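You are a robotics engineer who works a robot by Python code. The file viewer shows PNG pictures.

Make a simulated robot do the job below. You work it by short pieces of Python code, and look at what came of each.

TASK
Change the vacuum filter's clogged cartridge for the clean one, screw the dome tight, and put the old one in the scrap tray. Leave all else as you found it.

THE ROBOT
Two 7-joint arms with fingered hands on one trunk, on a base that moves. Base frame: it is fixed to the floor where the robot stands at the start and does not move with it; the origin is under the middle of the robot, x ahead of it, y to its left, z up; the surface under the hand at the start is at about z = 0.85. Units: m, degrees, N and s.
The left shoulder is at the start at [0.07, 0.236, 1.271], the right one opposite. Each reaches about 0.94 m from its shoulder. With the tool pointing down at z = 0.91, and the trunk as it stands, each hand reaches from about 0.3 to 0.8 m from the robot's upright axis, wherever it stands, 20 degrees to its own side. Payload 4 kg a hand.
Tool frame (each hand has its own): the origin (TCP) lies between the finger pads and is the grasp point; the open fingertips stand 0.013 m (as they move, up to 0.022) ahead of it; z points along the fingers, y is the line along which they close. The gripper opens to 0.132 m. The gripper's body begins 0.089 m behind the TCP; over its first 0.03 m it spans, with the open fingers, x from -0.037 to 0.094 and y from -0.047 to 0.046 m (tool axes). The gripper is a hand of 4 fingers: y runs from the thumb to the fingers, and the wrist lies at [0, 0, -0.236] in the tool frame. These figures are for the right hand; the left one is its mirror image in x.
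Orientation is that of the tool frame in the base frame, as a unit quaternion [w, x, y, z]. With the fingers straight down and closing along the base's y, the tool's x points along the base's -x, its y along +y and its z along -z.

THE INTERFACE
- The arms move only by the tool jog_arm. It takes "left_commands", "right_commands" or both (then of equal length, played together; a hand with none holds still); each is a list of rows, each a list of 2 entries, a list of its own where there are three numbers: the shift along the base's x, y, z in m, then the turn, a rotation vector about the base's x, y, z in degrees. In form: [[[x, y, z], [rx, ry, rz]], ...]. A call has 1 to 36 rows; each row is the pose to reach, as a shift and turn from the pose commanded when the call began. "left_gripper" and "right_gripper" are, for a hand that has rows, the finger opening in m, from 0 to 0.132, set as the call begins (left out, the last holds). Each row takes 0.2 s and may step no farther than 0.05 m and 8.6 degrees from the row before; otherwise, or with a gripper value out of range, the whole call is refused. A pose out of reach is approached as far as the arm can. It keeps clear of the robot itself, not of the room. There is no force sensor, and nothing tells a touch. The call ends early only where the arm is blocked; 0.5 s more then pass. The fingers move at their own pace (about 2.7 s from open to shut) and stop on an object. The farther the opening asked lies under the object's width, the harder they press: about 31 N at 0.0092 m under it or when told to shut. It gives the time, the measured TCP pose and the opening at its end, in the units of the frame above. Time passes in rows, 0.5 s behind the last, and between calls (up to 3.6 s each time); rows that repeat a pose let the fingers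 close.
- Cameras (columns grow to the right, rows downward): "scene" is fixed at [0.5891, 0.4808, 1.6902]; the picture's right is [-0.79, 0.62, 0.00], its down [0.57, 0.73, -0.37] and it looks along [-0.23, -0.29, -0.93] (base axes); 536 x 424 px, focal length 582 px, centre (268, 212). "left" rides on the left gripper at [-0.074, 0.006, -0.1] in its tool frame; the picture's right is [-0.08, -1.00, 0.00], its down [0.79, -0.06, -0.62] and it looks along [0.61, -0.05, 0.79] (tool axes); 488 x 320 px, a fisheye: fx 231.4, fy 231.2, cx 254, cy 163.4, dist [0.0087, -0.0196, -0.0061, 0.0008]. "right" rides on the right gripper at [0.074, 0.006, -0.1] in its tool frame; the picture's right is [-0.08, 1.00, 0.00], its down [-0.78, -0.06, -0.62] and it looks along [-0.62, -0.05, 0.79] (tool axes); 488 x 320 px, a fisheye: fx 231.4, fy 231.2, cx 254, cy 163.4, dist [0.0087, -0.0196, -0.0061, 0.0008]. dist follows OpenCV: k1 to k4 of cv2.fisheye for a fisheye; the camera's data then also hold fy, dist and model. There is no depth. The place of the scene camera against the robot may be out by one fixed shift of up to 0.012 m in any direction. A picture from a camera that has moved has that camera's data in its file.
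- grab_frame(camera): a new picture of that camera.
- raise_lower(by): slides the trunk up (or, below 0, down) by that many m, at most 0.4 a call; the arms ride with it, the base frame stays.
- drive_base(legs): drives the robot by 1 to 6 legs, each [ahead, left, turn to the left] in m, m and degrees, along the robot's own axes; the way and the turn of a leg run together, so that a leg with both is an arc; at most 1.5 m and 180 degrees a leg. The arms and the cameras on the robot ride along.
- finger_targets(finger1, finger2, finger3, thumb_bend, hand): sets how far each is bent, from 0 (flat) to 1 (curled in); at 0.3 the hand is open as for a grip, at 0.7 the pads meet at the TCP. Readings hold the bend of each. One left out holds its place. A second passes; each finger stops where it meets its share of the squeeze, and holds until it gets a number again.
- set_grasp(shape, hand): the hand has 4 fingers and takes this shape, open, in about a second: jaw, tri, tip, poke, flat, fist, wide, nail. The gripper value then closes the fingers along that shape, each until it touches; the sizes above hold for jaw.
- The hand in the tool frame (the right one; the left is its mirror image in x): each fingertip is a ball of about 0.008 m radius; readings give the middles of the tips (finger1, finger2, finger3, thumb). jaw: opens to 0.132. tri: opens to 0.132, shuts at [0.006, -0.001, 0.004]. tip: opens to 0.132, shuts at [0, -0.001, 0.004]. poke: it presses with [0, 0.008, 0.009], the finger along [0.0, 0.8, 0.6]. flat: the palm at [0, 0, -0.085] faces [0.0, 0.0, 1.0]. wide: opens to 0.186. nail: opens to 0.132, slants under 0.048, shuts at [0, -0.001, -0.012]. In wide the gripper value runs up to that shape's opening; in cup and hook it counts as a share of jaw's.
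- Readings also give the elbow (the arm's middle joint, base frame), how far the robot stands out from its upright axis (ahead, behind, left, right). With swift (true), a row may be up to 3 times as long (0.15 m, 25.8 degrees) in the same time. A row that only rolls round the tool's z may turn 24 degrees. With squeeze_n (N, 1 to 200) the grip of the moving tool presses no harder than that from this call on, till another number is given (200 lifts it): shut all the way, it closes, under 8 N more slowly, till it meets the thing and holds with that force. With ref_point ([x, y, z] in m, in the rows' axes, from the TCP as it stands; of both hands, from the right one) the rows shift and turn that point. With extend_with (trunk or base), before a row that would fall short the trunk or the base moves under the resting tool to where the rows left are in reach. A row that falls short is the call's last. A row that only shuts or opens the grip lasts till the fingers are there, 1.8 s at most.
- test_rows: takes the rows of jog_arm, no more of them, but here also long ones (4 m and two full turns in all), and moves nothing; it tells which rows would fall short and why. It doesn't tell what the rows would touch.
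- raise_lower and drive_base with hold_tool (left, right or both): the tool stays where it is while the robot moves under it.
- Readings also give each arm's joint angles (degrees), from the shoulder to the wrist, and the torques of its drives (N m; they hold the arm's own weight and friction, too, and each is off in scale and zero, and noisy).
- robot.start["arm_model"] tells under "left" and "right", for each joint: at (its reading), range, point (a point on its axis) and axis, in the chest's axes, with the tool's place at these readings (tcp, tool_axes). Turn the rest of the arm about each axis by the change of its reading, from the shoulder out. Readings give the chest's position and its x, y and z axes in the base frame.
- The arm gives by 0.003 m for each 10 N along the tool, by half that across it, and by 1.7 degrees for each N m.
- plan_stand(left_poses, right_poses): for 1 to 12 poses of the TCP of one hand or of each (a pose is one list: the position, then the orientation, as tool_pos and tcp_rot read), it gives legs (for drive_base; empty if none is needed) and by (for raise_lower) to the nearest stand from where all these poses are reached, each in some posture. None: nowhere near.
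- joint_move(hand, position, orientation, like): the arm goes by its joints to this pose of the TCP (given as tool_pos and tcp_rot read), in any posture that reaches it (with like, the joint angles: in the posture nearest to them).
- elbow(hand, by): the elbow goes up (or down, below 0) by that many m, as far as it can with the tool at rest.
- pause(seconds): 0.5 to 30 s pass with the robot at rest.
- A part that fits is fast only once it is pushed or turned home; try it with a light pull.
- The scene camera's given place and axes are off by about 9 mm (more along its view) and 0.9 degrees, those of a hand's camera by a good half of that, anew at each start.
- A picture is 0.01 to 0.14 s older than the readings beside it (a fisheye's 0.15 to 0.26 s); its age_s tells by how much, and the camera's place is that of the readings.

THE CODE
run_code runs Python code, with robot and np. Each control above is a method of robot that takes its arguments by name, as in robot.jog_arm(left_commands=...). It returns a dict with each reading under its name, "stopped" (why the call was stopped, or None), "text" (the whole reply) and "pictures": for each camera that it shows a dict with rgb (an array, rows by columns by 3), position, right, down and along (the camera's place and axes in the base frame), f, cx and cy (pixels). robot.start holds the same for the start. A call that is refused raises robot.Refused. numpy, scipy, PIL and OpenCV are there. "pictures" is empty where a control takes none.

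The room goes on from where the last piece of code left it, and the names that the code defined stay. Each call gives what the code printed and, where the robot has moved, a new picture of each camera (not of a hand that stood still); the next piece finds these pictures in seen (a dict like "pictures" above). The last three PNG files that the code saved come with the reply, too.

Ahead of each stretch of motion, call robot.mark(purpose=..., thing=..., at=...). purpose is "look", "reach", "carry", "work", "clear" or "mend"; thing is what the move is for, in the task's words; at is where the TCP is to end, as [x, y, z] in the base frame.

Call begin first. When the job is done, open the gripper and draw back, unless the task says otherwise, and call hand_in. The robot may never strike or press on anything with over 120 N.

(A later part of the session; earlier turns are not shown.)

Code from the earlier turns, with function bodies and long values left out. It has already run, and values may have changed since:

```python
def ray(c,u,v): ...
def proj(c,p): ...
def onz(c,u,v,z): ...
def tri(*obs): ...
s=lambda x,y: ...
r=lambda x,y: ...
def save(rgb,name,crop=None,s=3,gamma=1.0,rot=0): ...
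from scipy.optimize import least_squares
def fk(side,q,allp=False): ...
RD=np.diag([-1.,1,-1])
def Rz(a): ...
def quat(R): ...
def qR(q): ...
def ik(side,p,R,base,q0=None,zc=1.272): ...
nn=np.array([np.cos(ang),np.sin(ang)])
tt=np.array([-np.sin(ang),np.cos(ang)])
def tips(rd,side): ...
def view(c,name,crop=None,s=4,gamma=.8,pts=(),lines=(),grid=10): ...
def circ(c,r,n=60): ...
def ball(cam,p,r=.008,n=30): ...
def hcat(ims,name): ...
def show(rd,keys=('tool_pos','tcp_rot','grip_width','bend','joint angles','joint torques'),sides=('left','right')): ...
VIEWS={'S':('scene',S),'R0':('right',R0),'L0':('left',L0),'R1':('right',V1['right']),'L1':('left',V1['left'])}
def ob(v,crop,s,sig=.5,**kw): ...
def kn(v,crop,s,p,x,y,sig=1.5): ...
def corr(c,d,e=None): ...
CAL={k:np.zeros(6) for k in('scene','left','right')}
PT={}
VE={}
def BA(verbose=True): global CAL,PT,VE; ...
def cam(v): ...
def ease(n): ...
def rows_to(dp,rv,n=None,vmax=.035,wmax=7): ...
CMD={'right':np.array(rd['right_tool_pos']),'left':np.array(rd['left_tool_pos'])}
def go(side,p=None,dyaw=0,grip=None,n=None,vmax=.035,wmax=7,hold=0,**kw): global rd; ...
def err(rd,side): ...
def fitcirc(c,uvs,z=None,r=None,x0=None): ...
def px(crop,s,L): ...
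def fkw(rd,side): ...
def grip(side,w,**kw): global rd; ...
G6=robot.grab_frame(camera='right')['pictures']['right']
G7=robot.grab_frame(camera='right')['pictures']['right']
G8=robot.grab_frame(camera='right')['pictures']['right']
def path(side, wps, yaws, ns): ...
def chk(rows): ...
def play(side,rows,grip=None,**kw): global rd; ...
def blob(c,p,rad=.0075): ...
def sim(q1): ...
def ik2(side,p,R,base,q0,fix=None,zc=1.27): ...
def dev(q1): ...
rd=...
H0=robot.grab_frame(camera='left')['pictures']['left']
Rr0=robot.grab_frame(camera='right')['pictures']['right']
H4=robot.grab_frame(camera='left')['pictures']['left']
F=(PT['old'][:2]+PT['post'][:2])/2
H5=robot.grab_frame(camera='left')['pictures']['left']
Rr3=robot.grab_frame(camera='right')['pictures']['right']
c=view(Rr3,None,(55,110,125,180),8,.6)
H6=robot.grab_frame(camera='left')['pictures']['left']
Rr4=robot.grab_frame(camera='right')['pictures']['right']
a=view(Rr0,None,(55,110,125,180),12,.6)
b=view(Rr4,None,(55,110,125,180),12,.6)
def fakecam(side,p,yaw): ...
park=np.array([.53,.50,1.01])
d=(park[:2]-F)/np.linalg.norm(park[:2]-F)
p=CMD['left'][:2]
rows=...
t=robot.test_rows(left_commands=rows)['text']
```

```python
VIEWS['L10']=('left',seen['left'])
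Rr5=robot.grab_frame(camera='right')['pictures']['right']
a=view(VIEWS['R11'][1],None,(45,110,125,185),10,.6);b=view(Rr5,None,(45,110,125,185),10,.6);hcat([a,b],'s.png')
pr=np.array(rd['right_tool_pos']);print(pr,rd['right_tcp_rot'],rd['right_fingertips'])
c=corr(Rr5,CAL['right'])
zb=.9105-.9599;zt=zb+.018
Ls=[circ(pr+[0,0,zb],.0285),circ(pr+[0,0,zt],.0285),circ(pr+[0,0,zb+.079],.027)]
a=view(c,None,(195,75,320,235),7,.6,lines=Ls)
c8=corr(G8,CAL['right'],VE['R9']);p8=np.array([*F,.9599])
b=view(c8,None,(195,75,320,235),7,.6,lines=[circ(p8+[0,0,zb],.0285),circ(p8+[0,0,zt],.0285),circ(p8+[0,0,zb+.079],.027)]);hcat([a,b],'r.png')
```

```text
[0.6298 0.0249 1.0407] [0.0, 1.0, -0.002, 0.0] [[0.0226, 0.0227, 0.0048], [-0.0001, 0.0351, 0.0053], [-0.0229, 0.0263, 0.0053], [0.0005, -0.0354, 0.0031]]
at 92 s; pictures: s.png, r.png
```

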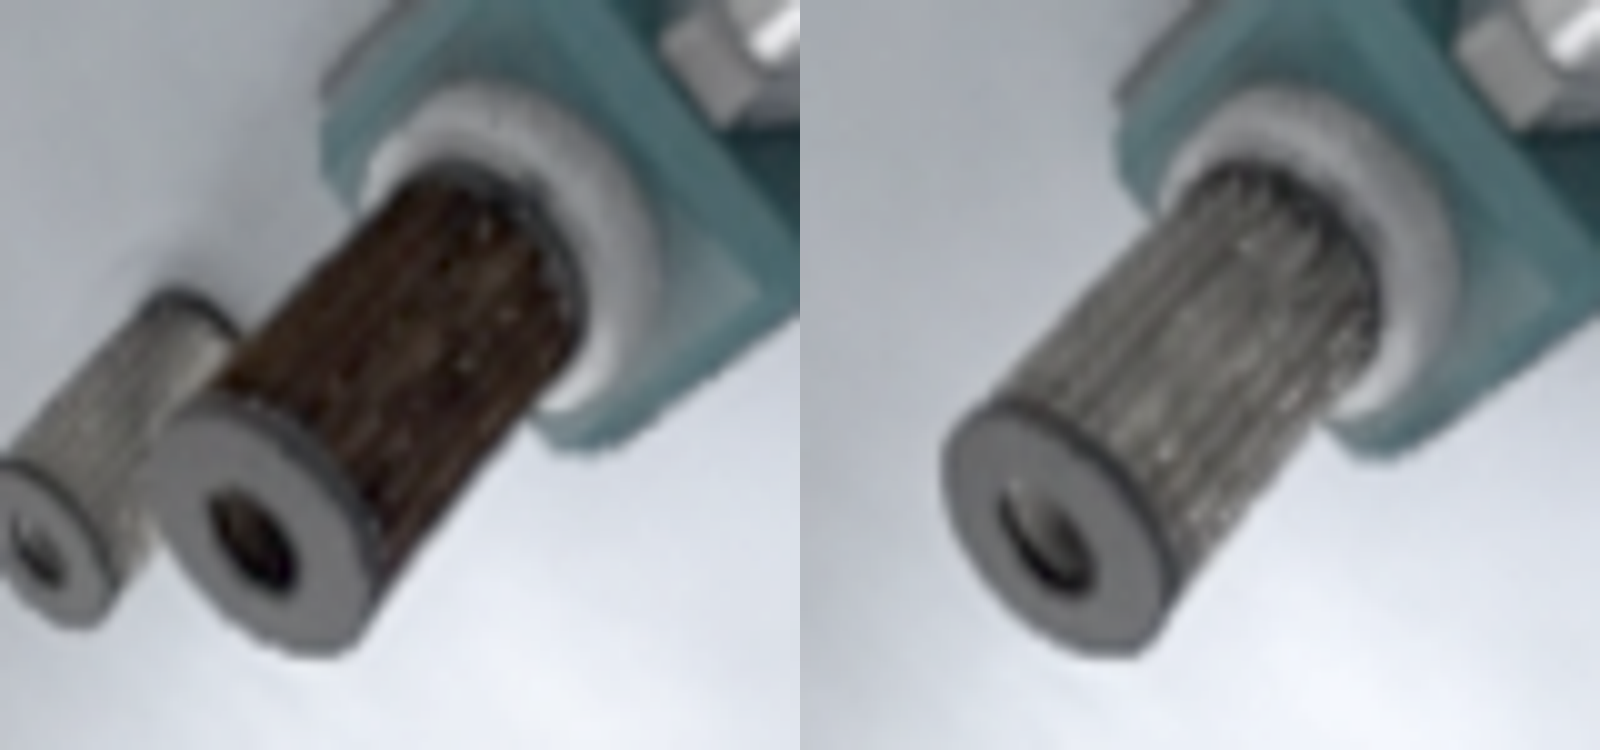

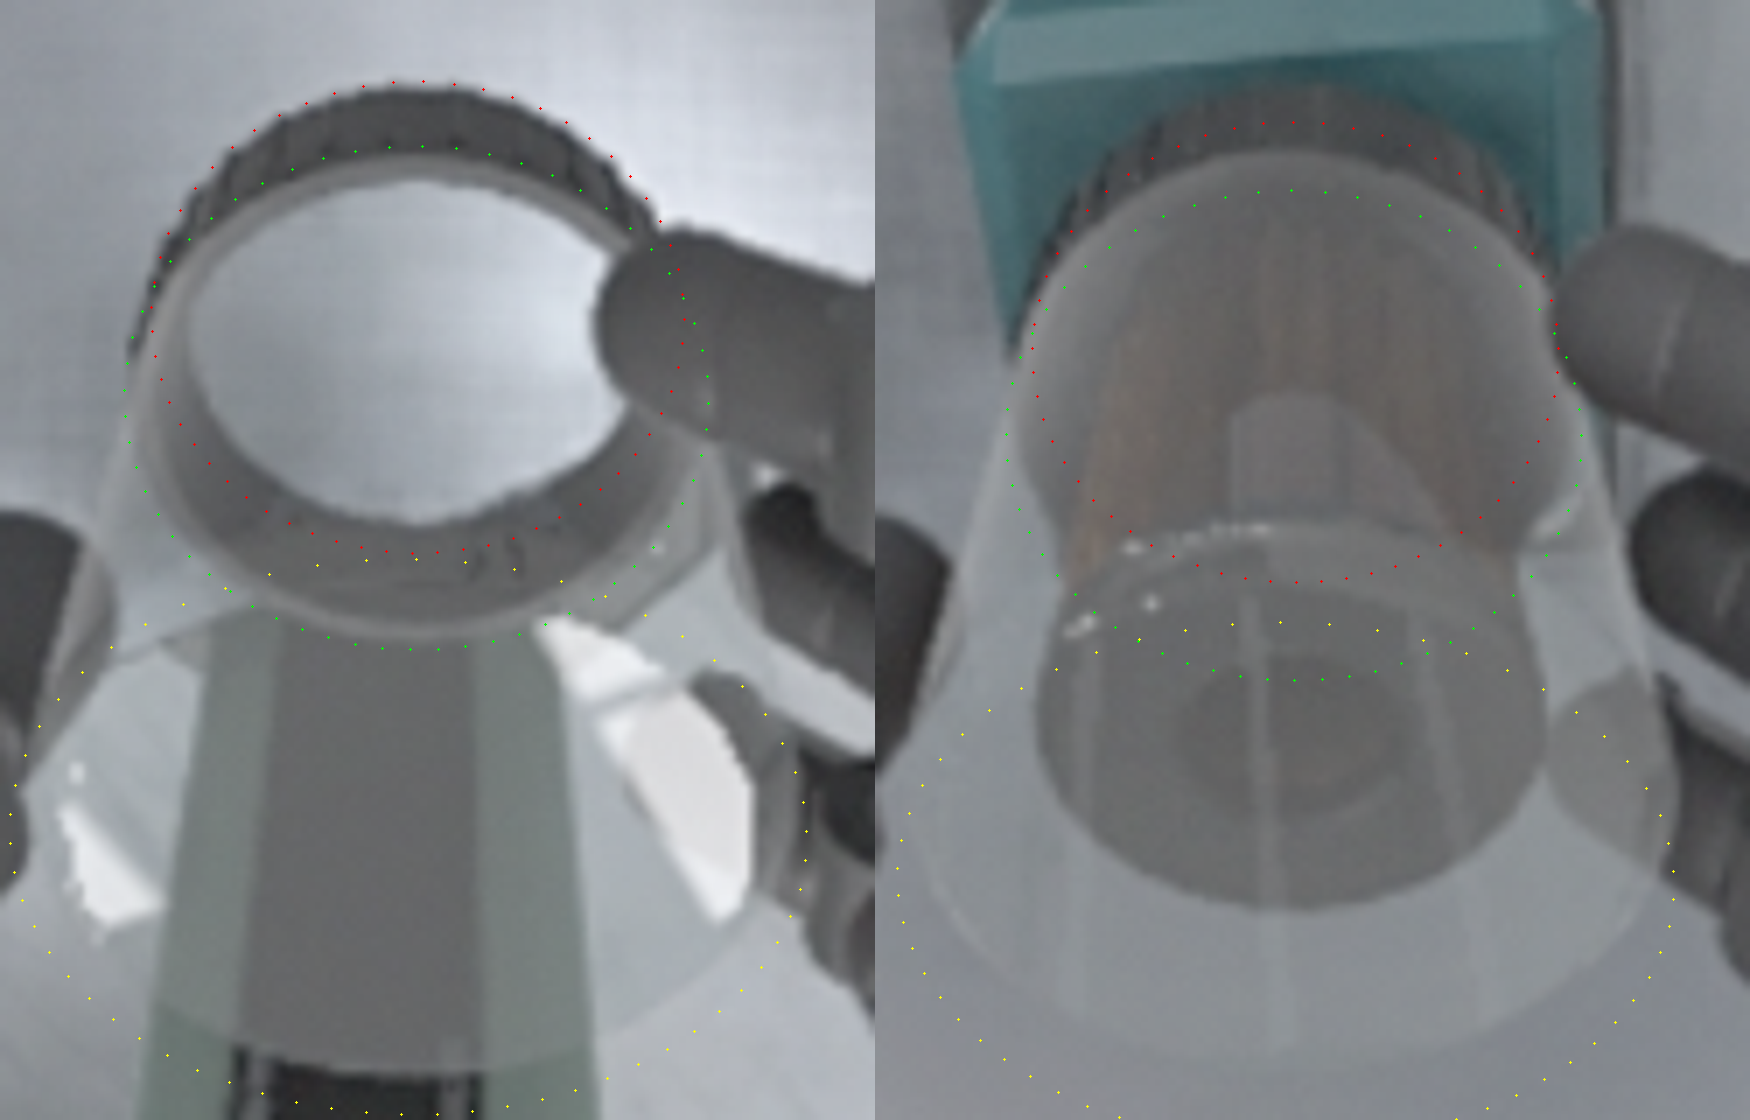

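```python
tg=np.array([.593,.258,1.034]);p0=CMD['right'].copy();rows=[]
for e in ease(14):
    p=(tg-p0)*e+[0,0,.008*np.sin(np.pi*e)];rows.append([p.tolist(),[0,0,float(92*e)]])
chk(rows)
t=robot.test_rows(right_commands=rows+[[(tg-p0-[0,0,.075]).tolist(),[0,0,92]]])['text'];print(t)
if t.startswith('every'):
    robot.mark(purpose='carry',thing='dome',at=[*F,.96])
    play('right',rows)
    G10=robot.grab_frame(camera='right')['pictures']['right'];VIEWS['R15']=('right',G10)
    gl5=robot.grab_frame(camera='left')['pictures']['left']
    z=rd['right_tool_pos'][2]
    Ls=[circ([*F,z+zb],.0285),circ([*F,z+zt],.0285),circ([*F,.9723],.02)]
    a=view(cam('R15'),None,(180,10,330,180),6,.6,lines=Ls,pts=[PT[b] for b in('b1','b2','b3','b4')]);b=view(corr(gl5,CAL['left']),None,(400,110,488,240),7,.6,lines=Ls);hcat([a,b],'r.png')
```

```text
14 rows, max step 0.021 8.18
every row is in reach
right fingertips at the last pose, as now bent (base frame): [[0.614, 0.28, 0.955], [0.627, 0.257, 0.955], [0.619, 0.234, 0.955], [0.557, 0.255, 0.957]]
t 96.0 stopped None base [0.1479, 0.0979, 0.2] chest [0.1558, 0.1005, 1.2697]
right tool_pos=[0.5928, 0.2547, 1.035] tcp_rot=[-0.001, 0.695, 0.719, 0.0] grip_width=0.046 bend=[0.61, 0.54, 0.59, 0.54] joint angles=[129.2, -17.2, -119.8, 88.2, -47.4, 38.2, -161.5] joint torques=[12.67, 7.37, 4.68, -7.99, 0.33, -0.52, 0.07]
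cmd [0.593 0.258 1.034] 272.0 err (array([-0.2, -3.3,  1. ]), array([ 0.08,  0.08, -0.06]))
at 96 s; pictures: scene, right, r.png
```

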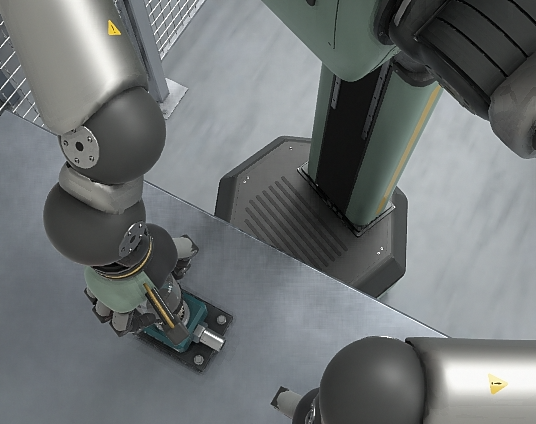

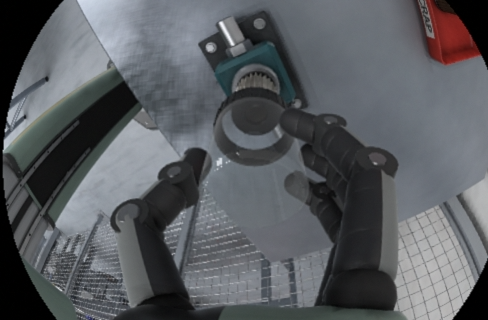

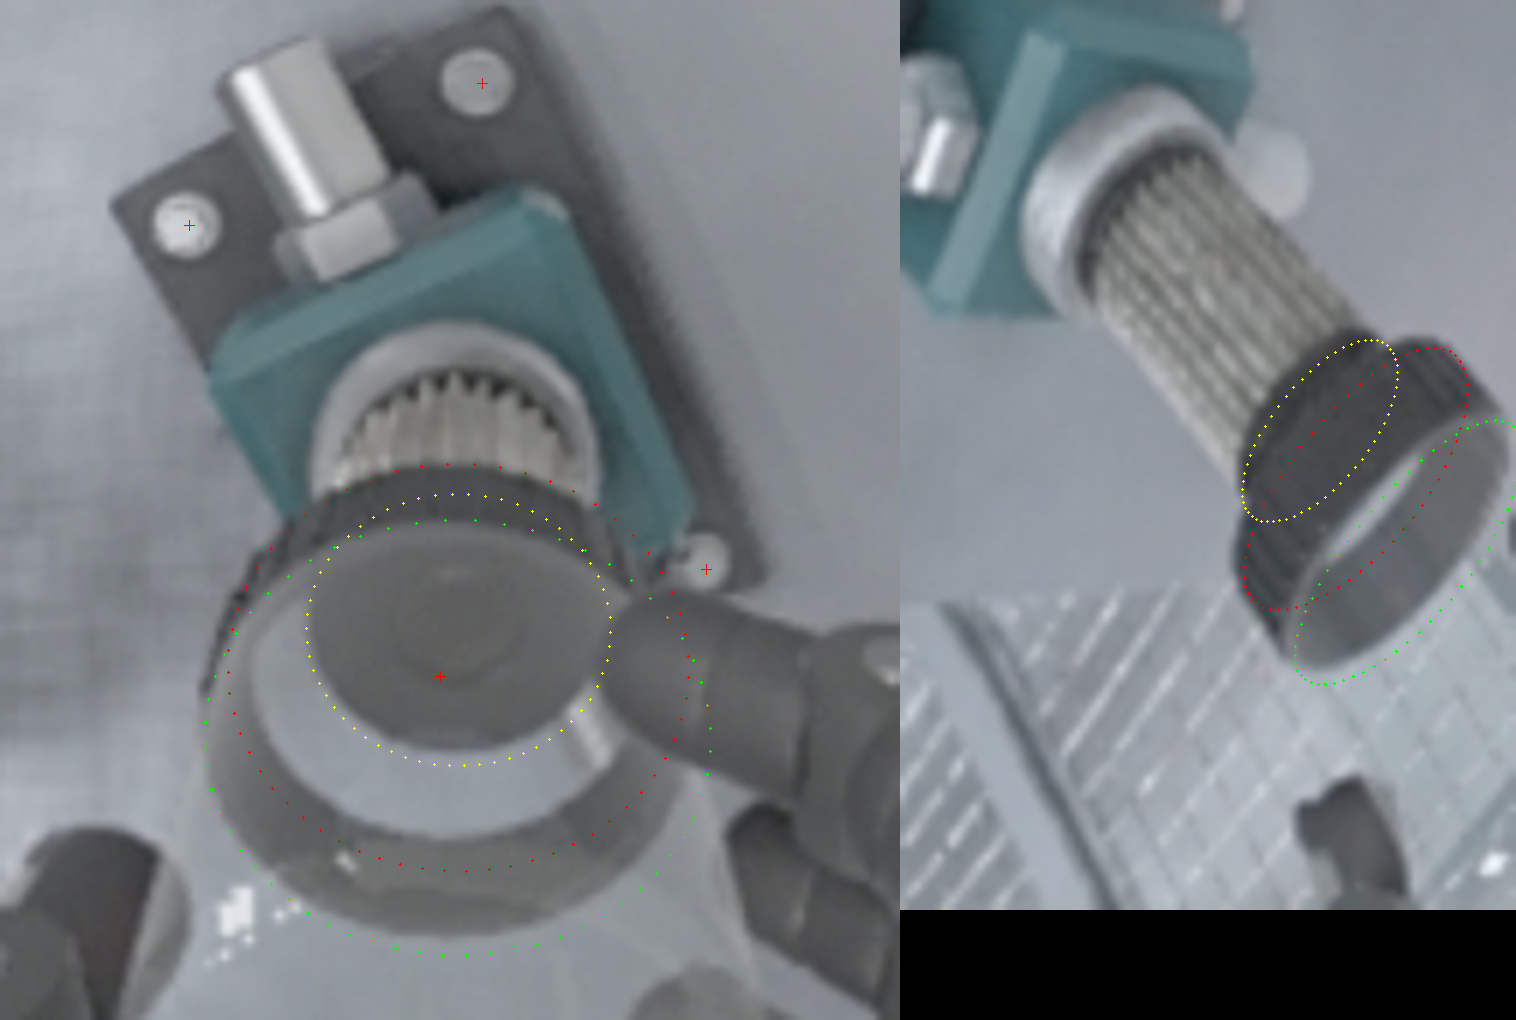

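```python
p=[.5938,.2592]
rows=path('right',[[*p,1.028],[*p,.974],[*p,.966]],[272]*3,[1,5,2])
play('right',rows);print(rd['right_fingertips'])
G11=robot.grab_frame(camera='right')['pictures']['right'];VIEWS['R16']=('right',G11)
gl6=robot.grab_frame(camera='left')['pictures']['left']
a=view(G7,None,(180,15,330,235),5,.6);b=view(G11,None,(180,15,330,235),5,.6);hcat([a,b],'r.png')
a=view(gl5,None,(405,110,475,180),12,.6);b=view(gl6,None,(405,110,475,180),12,.6);hcat([a,b],'l.png')
```

```text
t 98.1 stopped None base [0.1479, 0.0979, 0.2] chest [0.1553, 0.1001, 1.2704]
right tool_pos=[0.594, 0.257, 0.9672] tcp_rot=[-0.001, 0.695, 0.719, 0.0] grip_width=0.046 bend=[0.61, 0.54, 0.59, 0.54] joint angles=[119.8, -19.3, -121.9, 86.3, -48.6, 30.3, -162.9] joint torques=[11.96, 6.9, 5.39, -6.79, 0.41, -0.56, -0.12]
cmd [0.5938 0.2592 0.966 ] 272.0 err (array([ 0.2, -2.2,  1.2]), array([ 0.08,  0.08, -0.06]))
[[0.0226, 0.0227, 0.0048], [-0.0001, 0.0351, 0.0053], [-0.0229, 0.0263, 0.0053], [0.0005, -0.0354, 0.0031]]
at 98 s; pictures: scene, right, r.png, l.png
```

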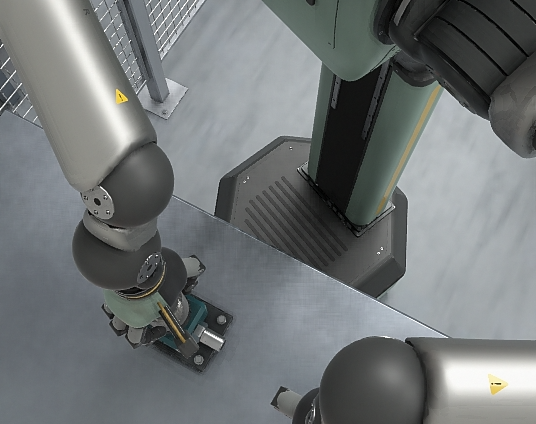

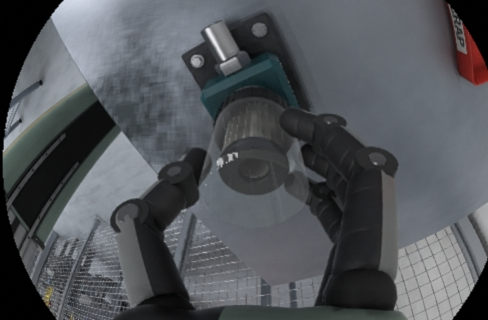

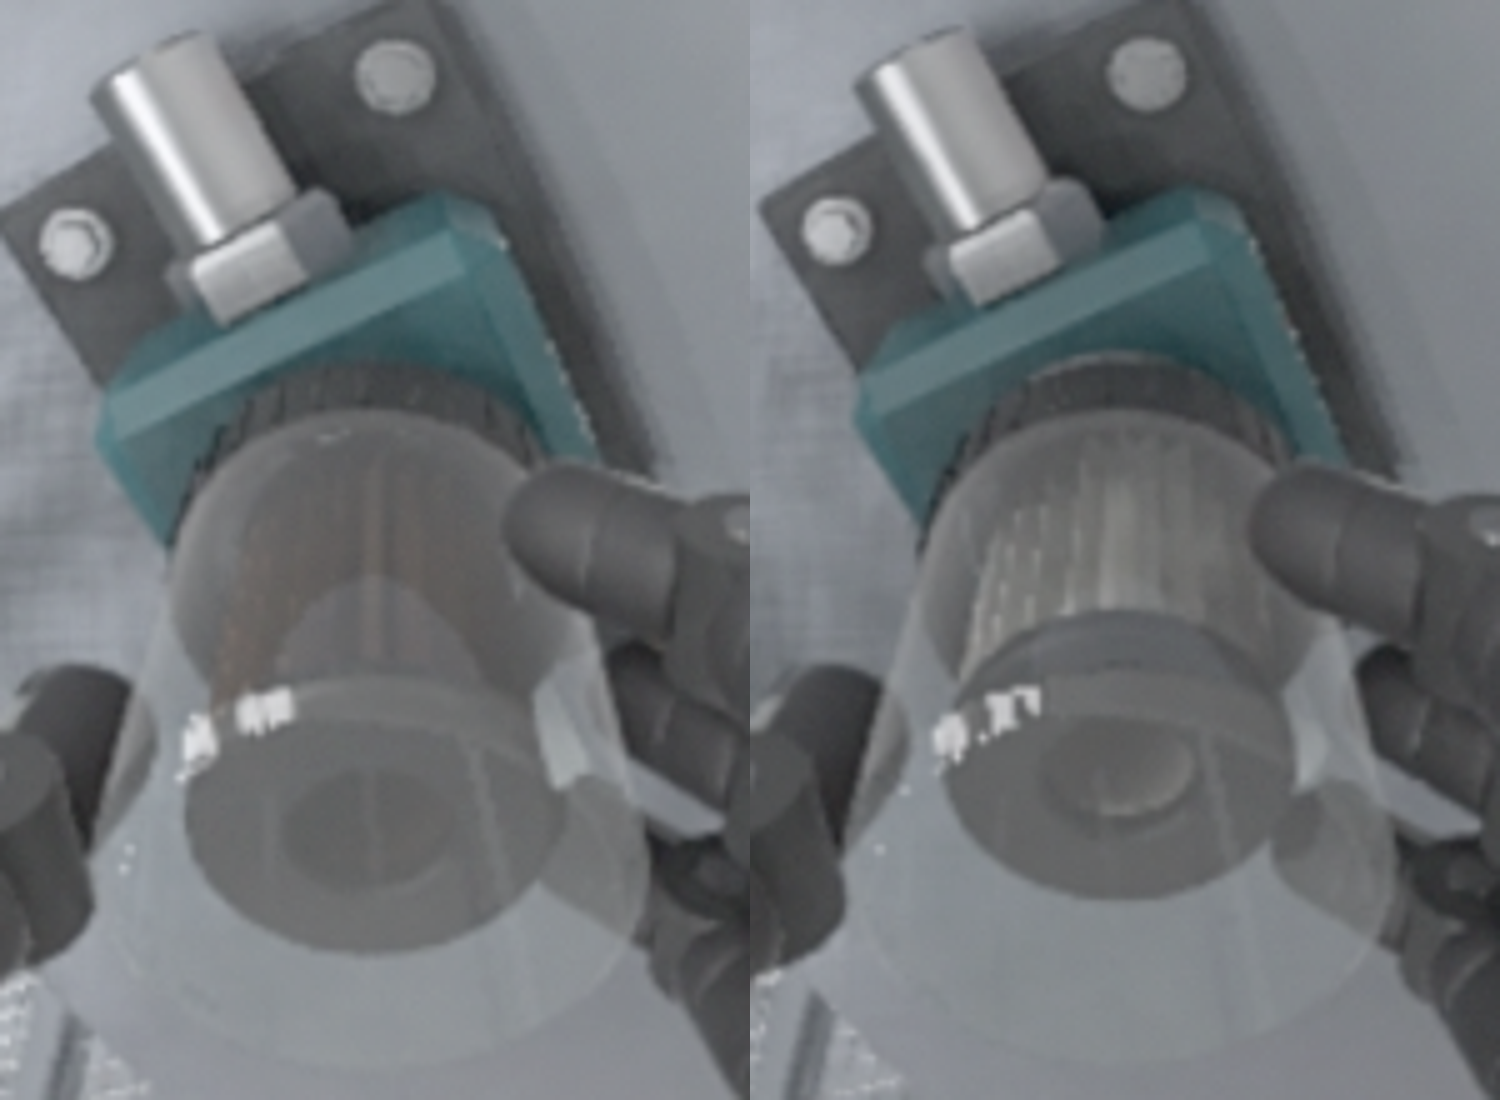

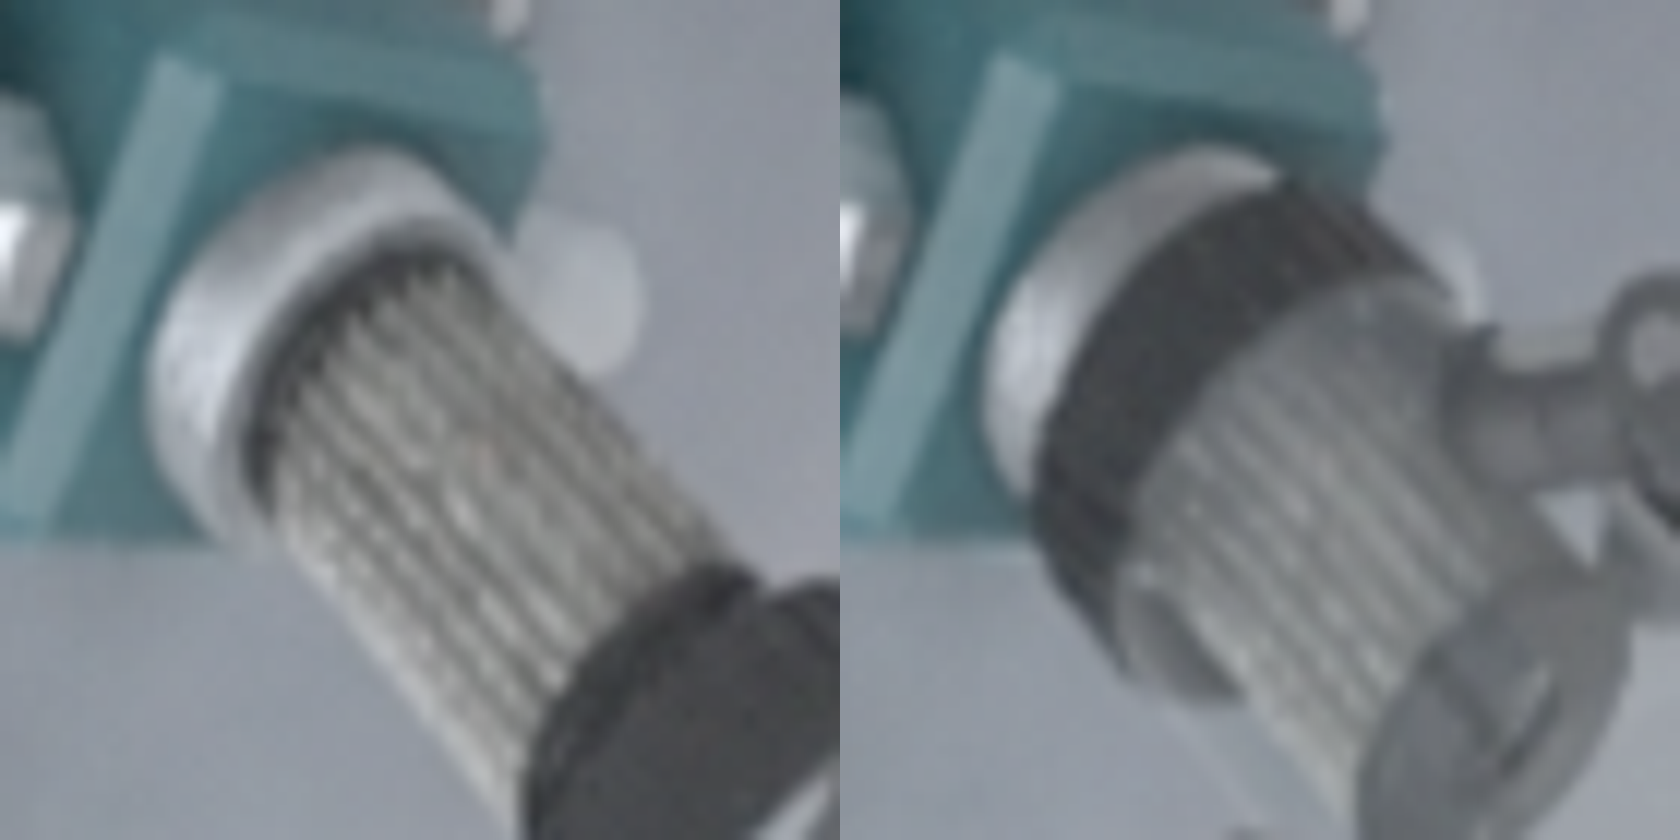

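```python
def shiftfit(G,feats):
    c=corr(G,CAL['right']);obs=[blob(c,PT[b]) for b in('b2','b3')]
    P3=[PT['b2'],PT['b3']]
    for p,uv in feats: P3.append(p);obs.append(uv)
    def f(x):
        cc=corr(G,CAL['right']);cc['position']=cc['position']+[x[0],x[1],0]
        return np.ravel([proj(cc,p)-o for p,o in zip(P3,obs)])
    so=least_squares(f,[0,0],x_scale=1e-3);return (c['position'][:2]+so.x).round(4),so.fun.round(1)
cor=PT['b3']*0+[*(F+.0295*nn+.0295*tt),.9]
a=shiftfit(G7,[(PT['old'],px((180,15),5,[(372,828)])[0])]);b=shiftfit(G11,[(PT['old'],px((180,15),5,[(1120-750,778)])[0])])
print(a,b,(b[0]-a[0])*1000)
a=shiftfit(G7,[]);b=shiftfit(G11,[]);print(a,b,(b[0]-a[0])*1000)
```

```text
(array([0.5972, 0.3388]), array([ 0.7, -1.3,  1.4, -0. , -1.3,  1. ])) (array([0.5982, 0.3374]), array([ 1.2, -0.4,  0.5, -0.3, -1. ,  0.4])) [ 1.  -1.4]
(array([0.5982, 0.3393]), array([-0.3, -0.6,  0.2,  0.6])) (array([0.5989, 0.3377]), array([ 0.4, -0.1, -0.4,  0. ])) [ 0.7 -1.6]
at 98 s; pictures: none, as the robot has not moved
```

```python
p=[.5931,.2602]
rows=path('right',[[*p,.964],[*p,.957]],[272]*2,[1,3])
play('right',rows);print(rd['right_fingertips'])
G12=robot.grab_frame(camera='right')['pictures']['right']
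gl7=robot.grab_frame(camera='left')['pictures']['left']
a=view(G7,None,(180,15,330,235),5,.6);b=view(G12,None,(180,15,330,235),5,.6);hcat([a,b],'r.png')
a=view(gl6,None,(405,110,475,180),12,.6);b=view(gl7,None,(405,110,475,180),12,.6);hcat([a,b],'l.png')
```

```text
t 99.1 stopped None base [0.148, 0.0979, 0.2] chest [0.1555, 0.0996, 1.2705]
right tool_pos=[0.5919, 0.259, 0.9598] tcp_rot=[-0.001, 0.696, 0.718, 0.001] grip_width=0.0458 bend=[0.61, 0.54, 0.59, 0.54] joint angles=[119.2, -19.8, -122.3, 86.1, -48.4, 29.6, -162.6] joint torques=[10.14, 2.73, 6.42, -5.22, 0.87, 0.19, 0.03]
cmd [0.5931 0.2602 0.957 ] 272.0 err (array([-1.2, -1.2,  2.8]), array([ 0.16,  0.  , -0.22]))
[[0.0226, 0.0227, 0.0048], [-0.0001, 0.0351, 0.0053], [-0.0229, 0.0263, 0.0053], [0.0005, -0.0354, 0.0031]]
at 99 s; pictures: scene, right, r.png, l.png
```

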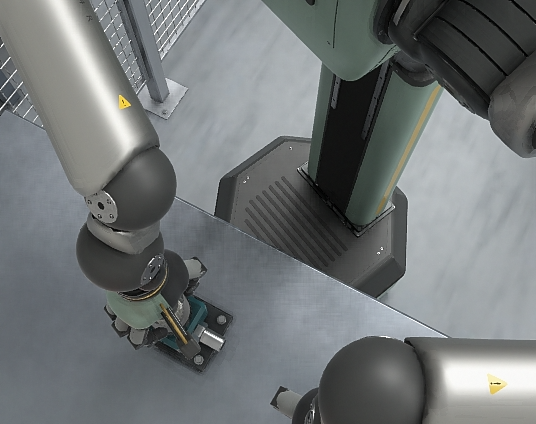

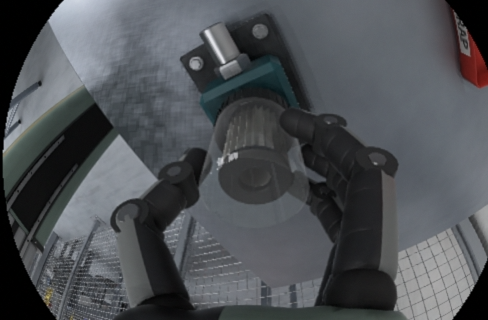

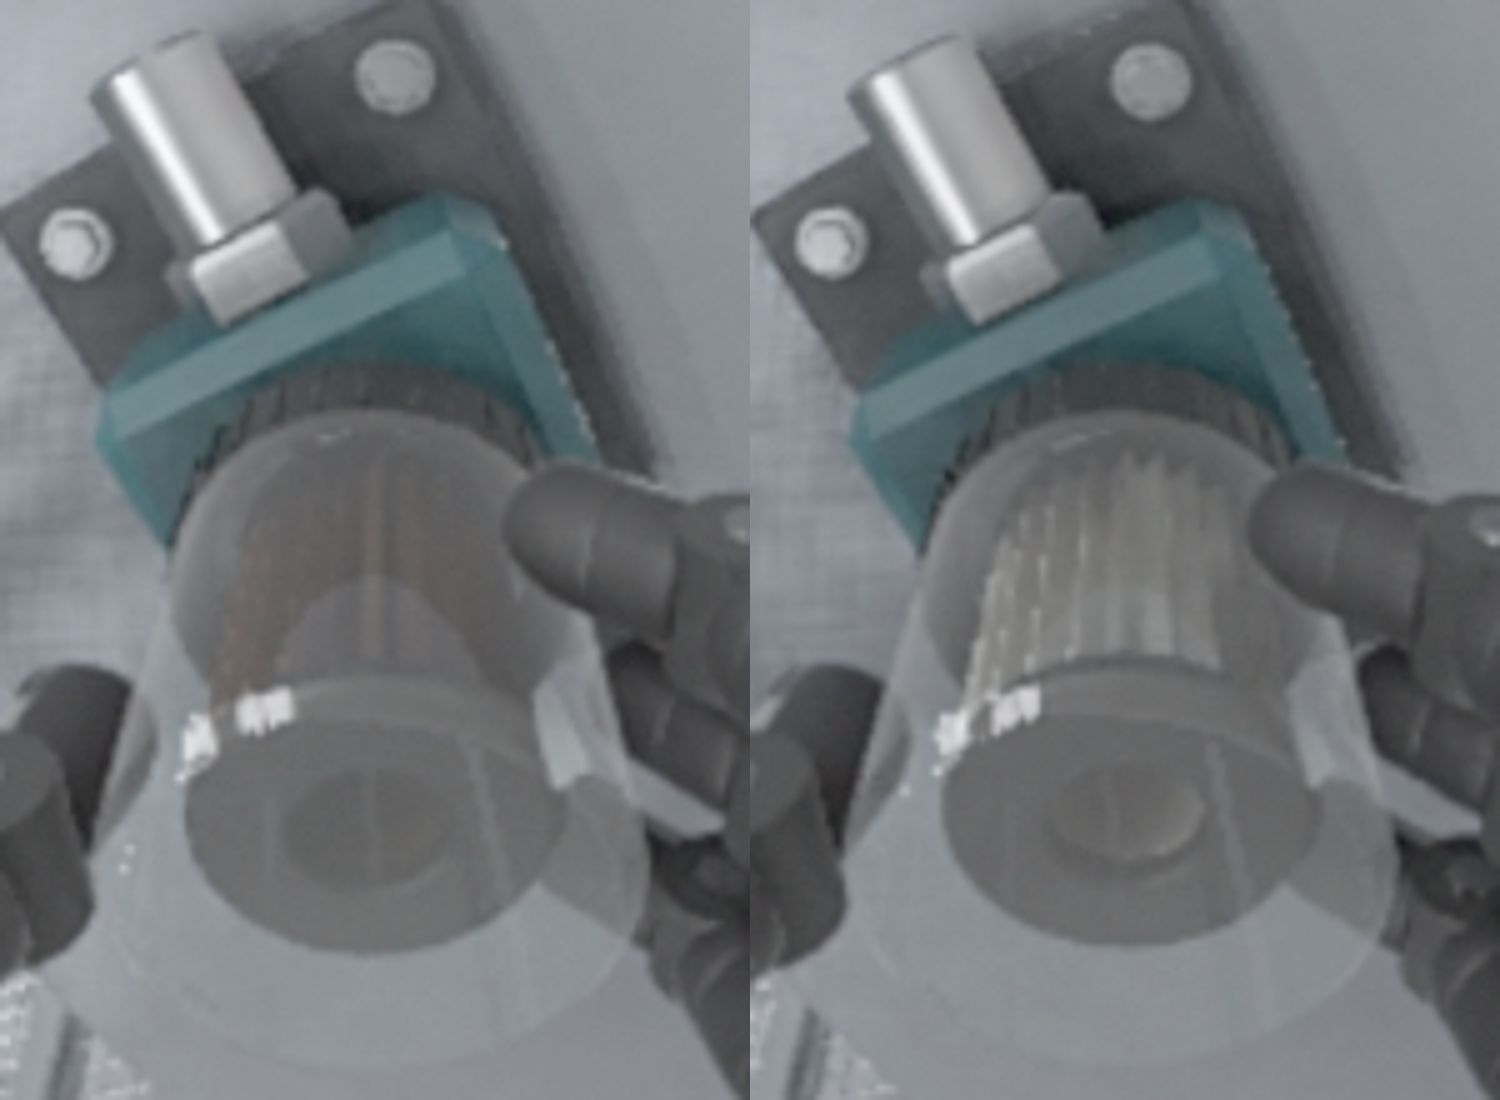

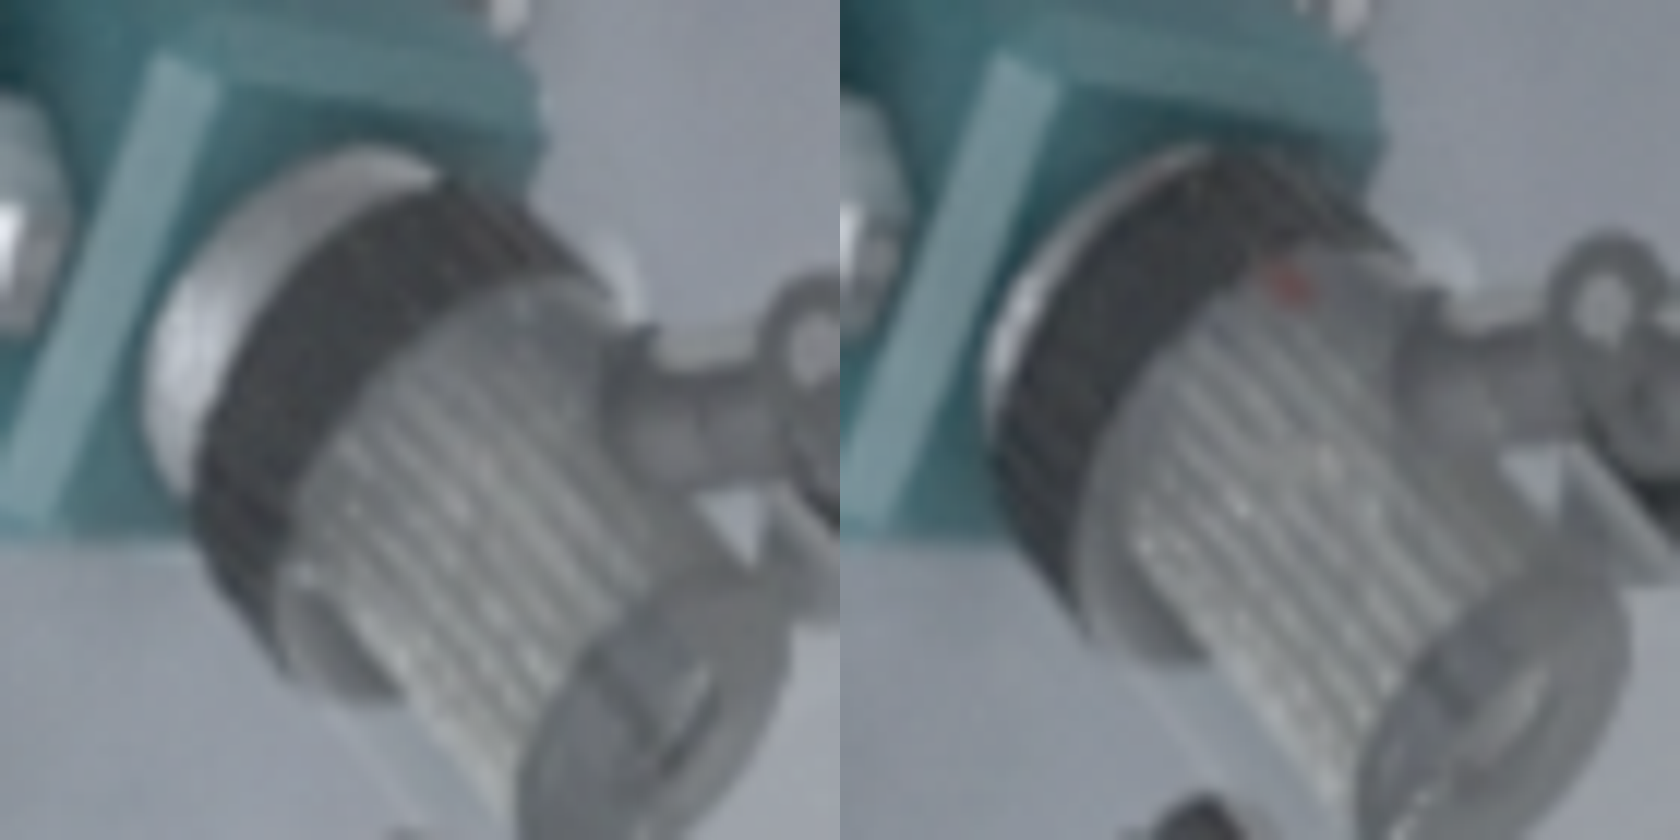

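```python
robot.mark(purpose='work',thing='dome',at=[*F,.951])
go('right',CMD['right']+[0,-.0007,-.0026],-342,n=24,squeeze_n=200)
print(rd['right_fingertips'])
G13=robot.grab_frame(camera='right')['pictures']['right']
gl8=robot.grab_frame(camera='left')['pictures']['left']
a=view(G6,None,(180,15,330,235),5,.6);b=view(G13,None,(180,15,330,235),5,.6);hcat([a,b],'r.png')
a=view(gl7,None,(405,110,475,180),12,.6);b=view(gl8,None,(405,110,475,180),12,.6);hcat([a,b],'l.png')
```

```text
t 104.3 stopped None base [0.148, 0.0979, 0.2] chest [0.1553, 0.1, 1.2691]
right tool_pos=[0.5916, 0.2592, 0.9591] tcp_rot=[0.0, 0.573, 0.819, 0.001] grip_width=0.0457 bend=[0.61, 0.54, 0.59, 0.54] joint angles=[102.8, -14.5, -104.1, 80.4, -74.6, 14.8, 165.5] joint torques=[11.59, 0.16, 6.37, -0.96, 0.52, 0.32, 0.13]
cmd [0.5931 0.2595 0.9544] -70.0 err (array([-1.5, -0.3,  4.7]), array([ 0.09, -0.07,  0.04]))
[[0.0226, 0.0227, 0.0048], [-0.0001, 0.0351, 0.0053], [-0.0229, 0.0263, 0.0053], [0.0005, -0.0354, 0.0031]]
at 104 s; pictures: scene, right, r.png, l.png
```

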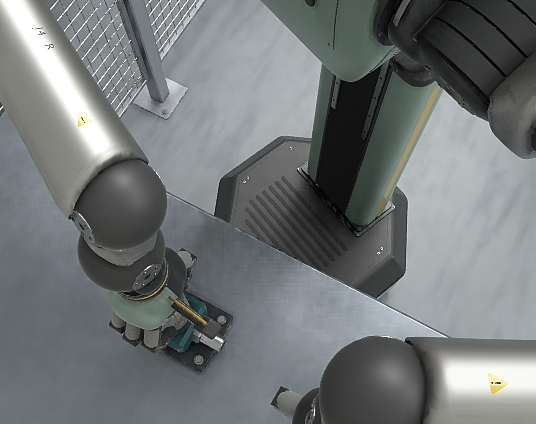

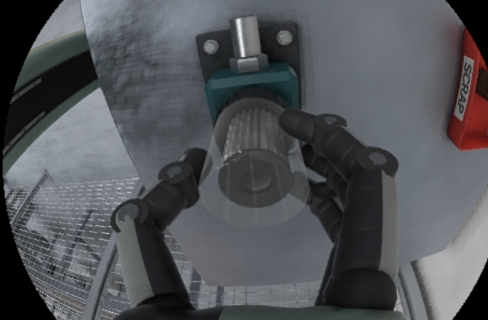

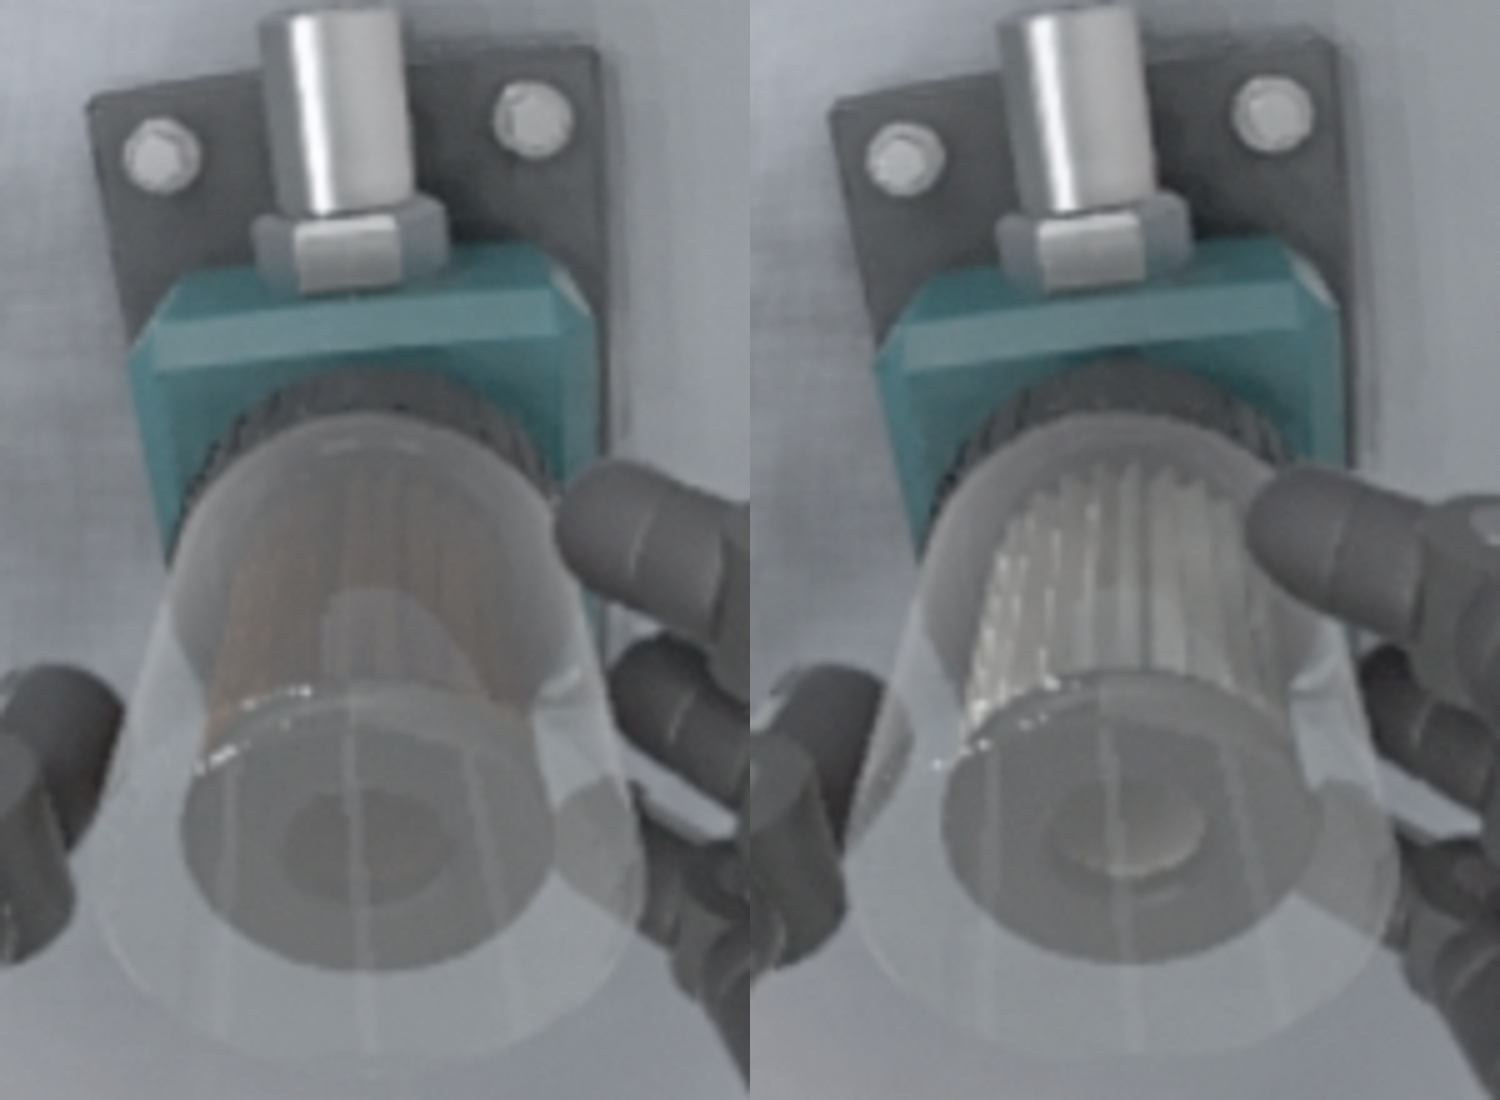

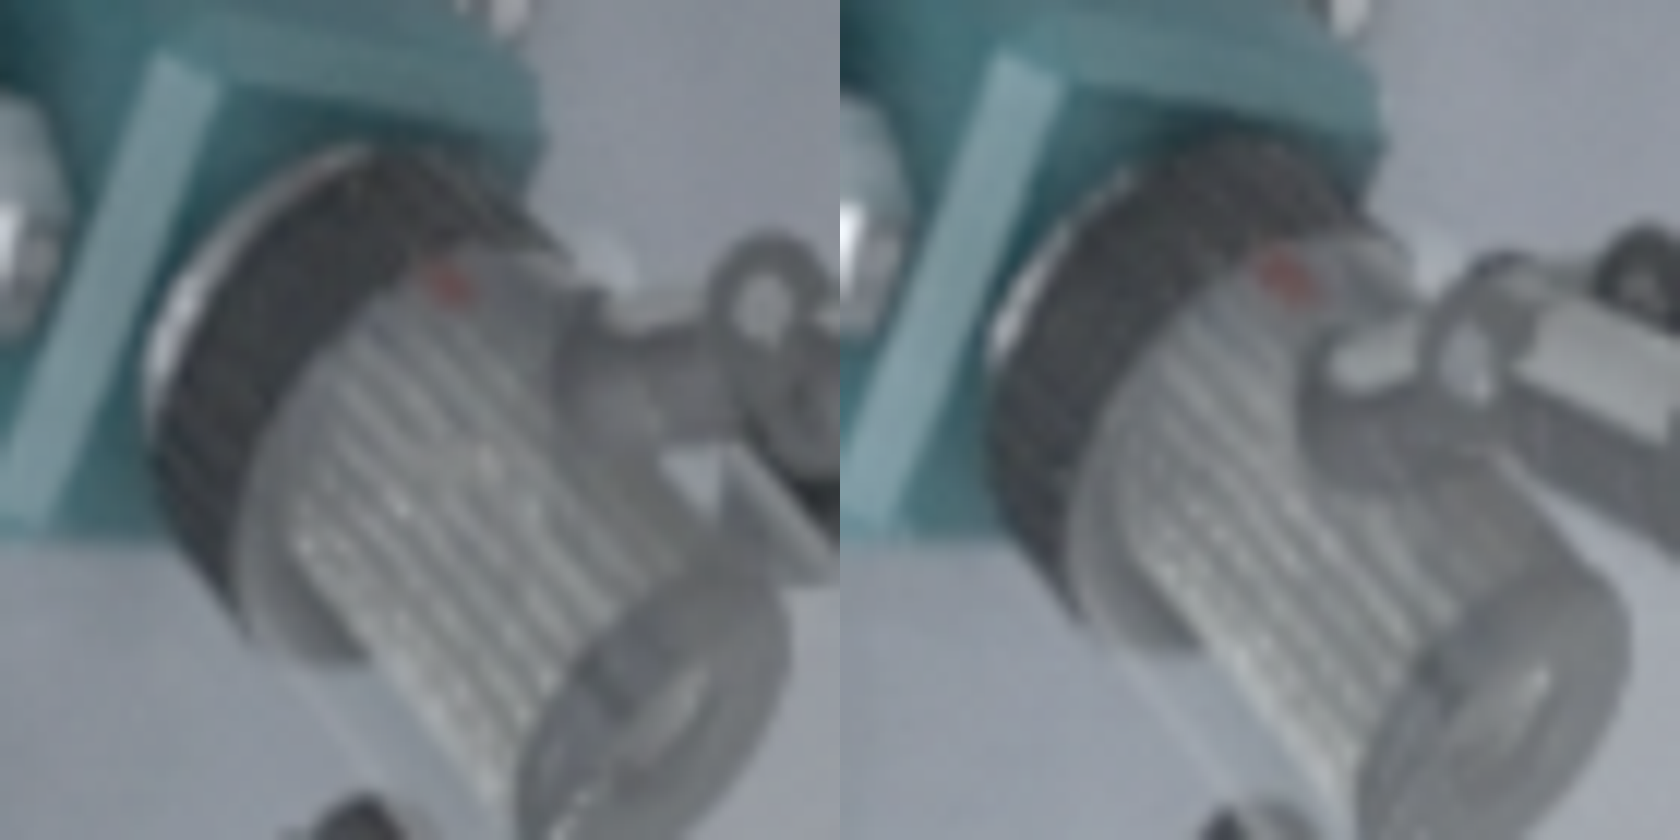

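```python
from scipy.ndimage import map_coordinates,gaussian_filter1d
def collar(gL):
    c=corr(gL,CAL['left']);g=np.asarray(gL['rgb']).astype(float).mean(2);zs=np.arange(.905,.945,.0002);out=[]
    a0=np.arctan2(*(c['position'][:2]-F)[::-1])
    for da in np.radians([-30,-20,-10,0,10,20]):
        pp=np.c_[np.tile(F+.028*np.array([np.cos(a0+da),np.sin(a0+da)]),(len(zs),1)),zs];uv=proj(c,pp)
        v=map_coordinates(g,[uv[:,1],uv[:,0]],order=3);dv=gaussian_filter1d(v,4,order=1);k=zs>.911;out.append(zs[k][np.argmax(dv[k])])
    return np.round(out,4),round(float(np.median(out)),4)
for n,gL in (('gl6',gl6),('gl7',gl7),('gl8',gl8)): print(n,collar(gL))
grip('right',0.075)
go('right',CMD['right']+[0,0,.003],345,n=19)
grip('right',0.0)
go('right',CMD['right']+[0,0,-.0035],-345,n=22)
print(rd['right_fingertips'])
G14=robot.grab_frame(camera='right')['pictures']['right']
gl9=robot.grab_frame(camera='left')['pictures']['left'];print(collar(gl9))
a=view(G13,None,(180,15,330,235),5,.6);b=view(G14,None,(180,15,330,235),5,.6);hcat([a,b],'r.png')
a=view(gl8,None,(405,110,475,180),12,.6);b=view(gl9,None,(405,110,475,180),12,.6);hcat([a,b],'l.png')
```

```text
gl6 (array([0.931 , 0.9316, 0.9312, 0.931 , 0.932 , 0.9308]), 0.9311)
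gl7 (array([0.9226, 0.9244, 0.924 , 0.9238, 0.9238, 0.9234]), 0.9238)
gl8 (array([0.9388, 0.9216, 0.9218, 0.9222, 0.9214, 0.9212]), 0.9217)
t 105.9 stopped None base [0.1479, 0.0979, 0.2] chest [0.155, 0.0999, 1.2692]
right tool_pos=[0.591, 0.2587, 0.9547] tcp_rot=[-0.001, 0.573, 0.819, 0.0] grip_width=0.0752 bend=[0.47, 0.47, 0.47, 0.47] joint angles=[102.5, -14.6, -104.3, 80.3, -74.5, 14.7, 165.4] joint torques=[13.62, 1.91, 7.1, -3.99, 0.14, -0.54, -0.06]
err (array([-2.1, -0.8,  0.3]), array([0.07, 0.09, 0.04])) [[0.0225, 0.0456, 0.005], [0.0, 0.047, 0.0047], [-0.0231, 0.0465, 0.0047], [0.0003, -0.0474, 0.0033]]
t 110.1 stopped None base [0.1479, 0.0979, 0.2] chest [0.1552, 0.0995, 1.2713]
right tool_pos=[0.5917, 0.2577, 0.9581] tcp_rot=[0.001, 0.676, 0.737, -0.001] grip_width=0.0746 bend=[0.47, 0.47, 0.47, 0.47] joint angles=[120.7, -20.8, -124.4, 86.5, -45.2, 30.8, -164.0] joint torques=[12.36, 5.83, 4.87, -7.47, 0.23, -0.48, -0.07]
cmd [0.5931 0.2595 0.9574] 275.0 err (array([-1.4, -1.8,  0.7]), array([-0.16, -0.01, -0.06]))
t 111.6 stopped None base [0.1479, 0.0979, 0.2] chest [0.1554, 0.0996, 1.2713]
right tool_pos=[0.5919, 0.2573, 0.9583] tcp_rot=[0.002, 0.676, 0.737, -0.002] grip_width=0.0508 bend=[0.58, 0.53, 0.58, 0.53] joint angles=[120.7, -20.8, -124.5, 86.5, -45.2, 30.9, -164.0] joint torques=[12.25, 5.3, 4.94, -6.65, 0.31, -0.31, -0.05]
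err (array([-1.2, -2.2,  0.9]), array([-0.32, -0.01, -0.06])) [[0.0228, 0.0275, 0.0049], [0.0002, 0.0374, 0.0052], [-0.0232, 0.0276, 0.0048], [-0.0004, -0.0383, 0.0034]]
t 116.5 stopped None base [0.1479, 0.0979, 0.2] chest [0.1551, 0.0993, 1.2731]
right tool_pos=[0.592, 0.258, 0.956] tcp_rot=[-0.001, 0.573, 0.82, -0.001] grip_width=0.0459 bend=[0.6, 0.54, 0.59, 0.54] joint angles=[102.3, -14.7, -104.9, 79.9, -74.1, 14.9, 165.2] joint torques=[12.93, 1.07, 7.37, -3.79, 0.67, -0.61, 0.03]
cmd [0.5931 0.2595 0.9539] -70.0 err (array([-1.1, -1.5,  2.1]), array([-0.03,  0.16,  0.11]))
[[0.0236, 0.0251, 0.0048], [-0.0004, 0.0342, 0.0053], [-0.0229, 0.026, 0.0046], [-0.0001, -0.035, 0.0036]]
(array([0.9208, 0.9204, 0.9198, 0.9202, 0.92  , 0.9196]), 0.9201)
at 116 s; pictures: scene, r.png, l.png
```

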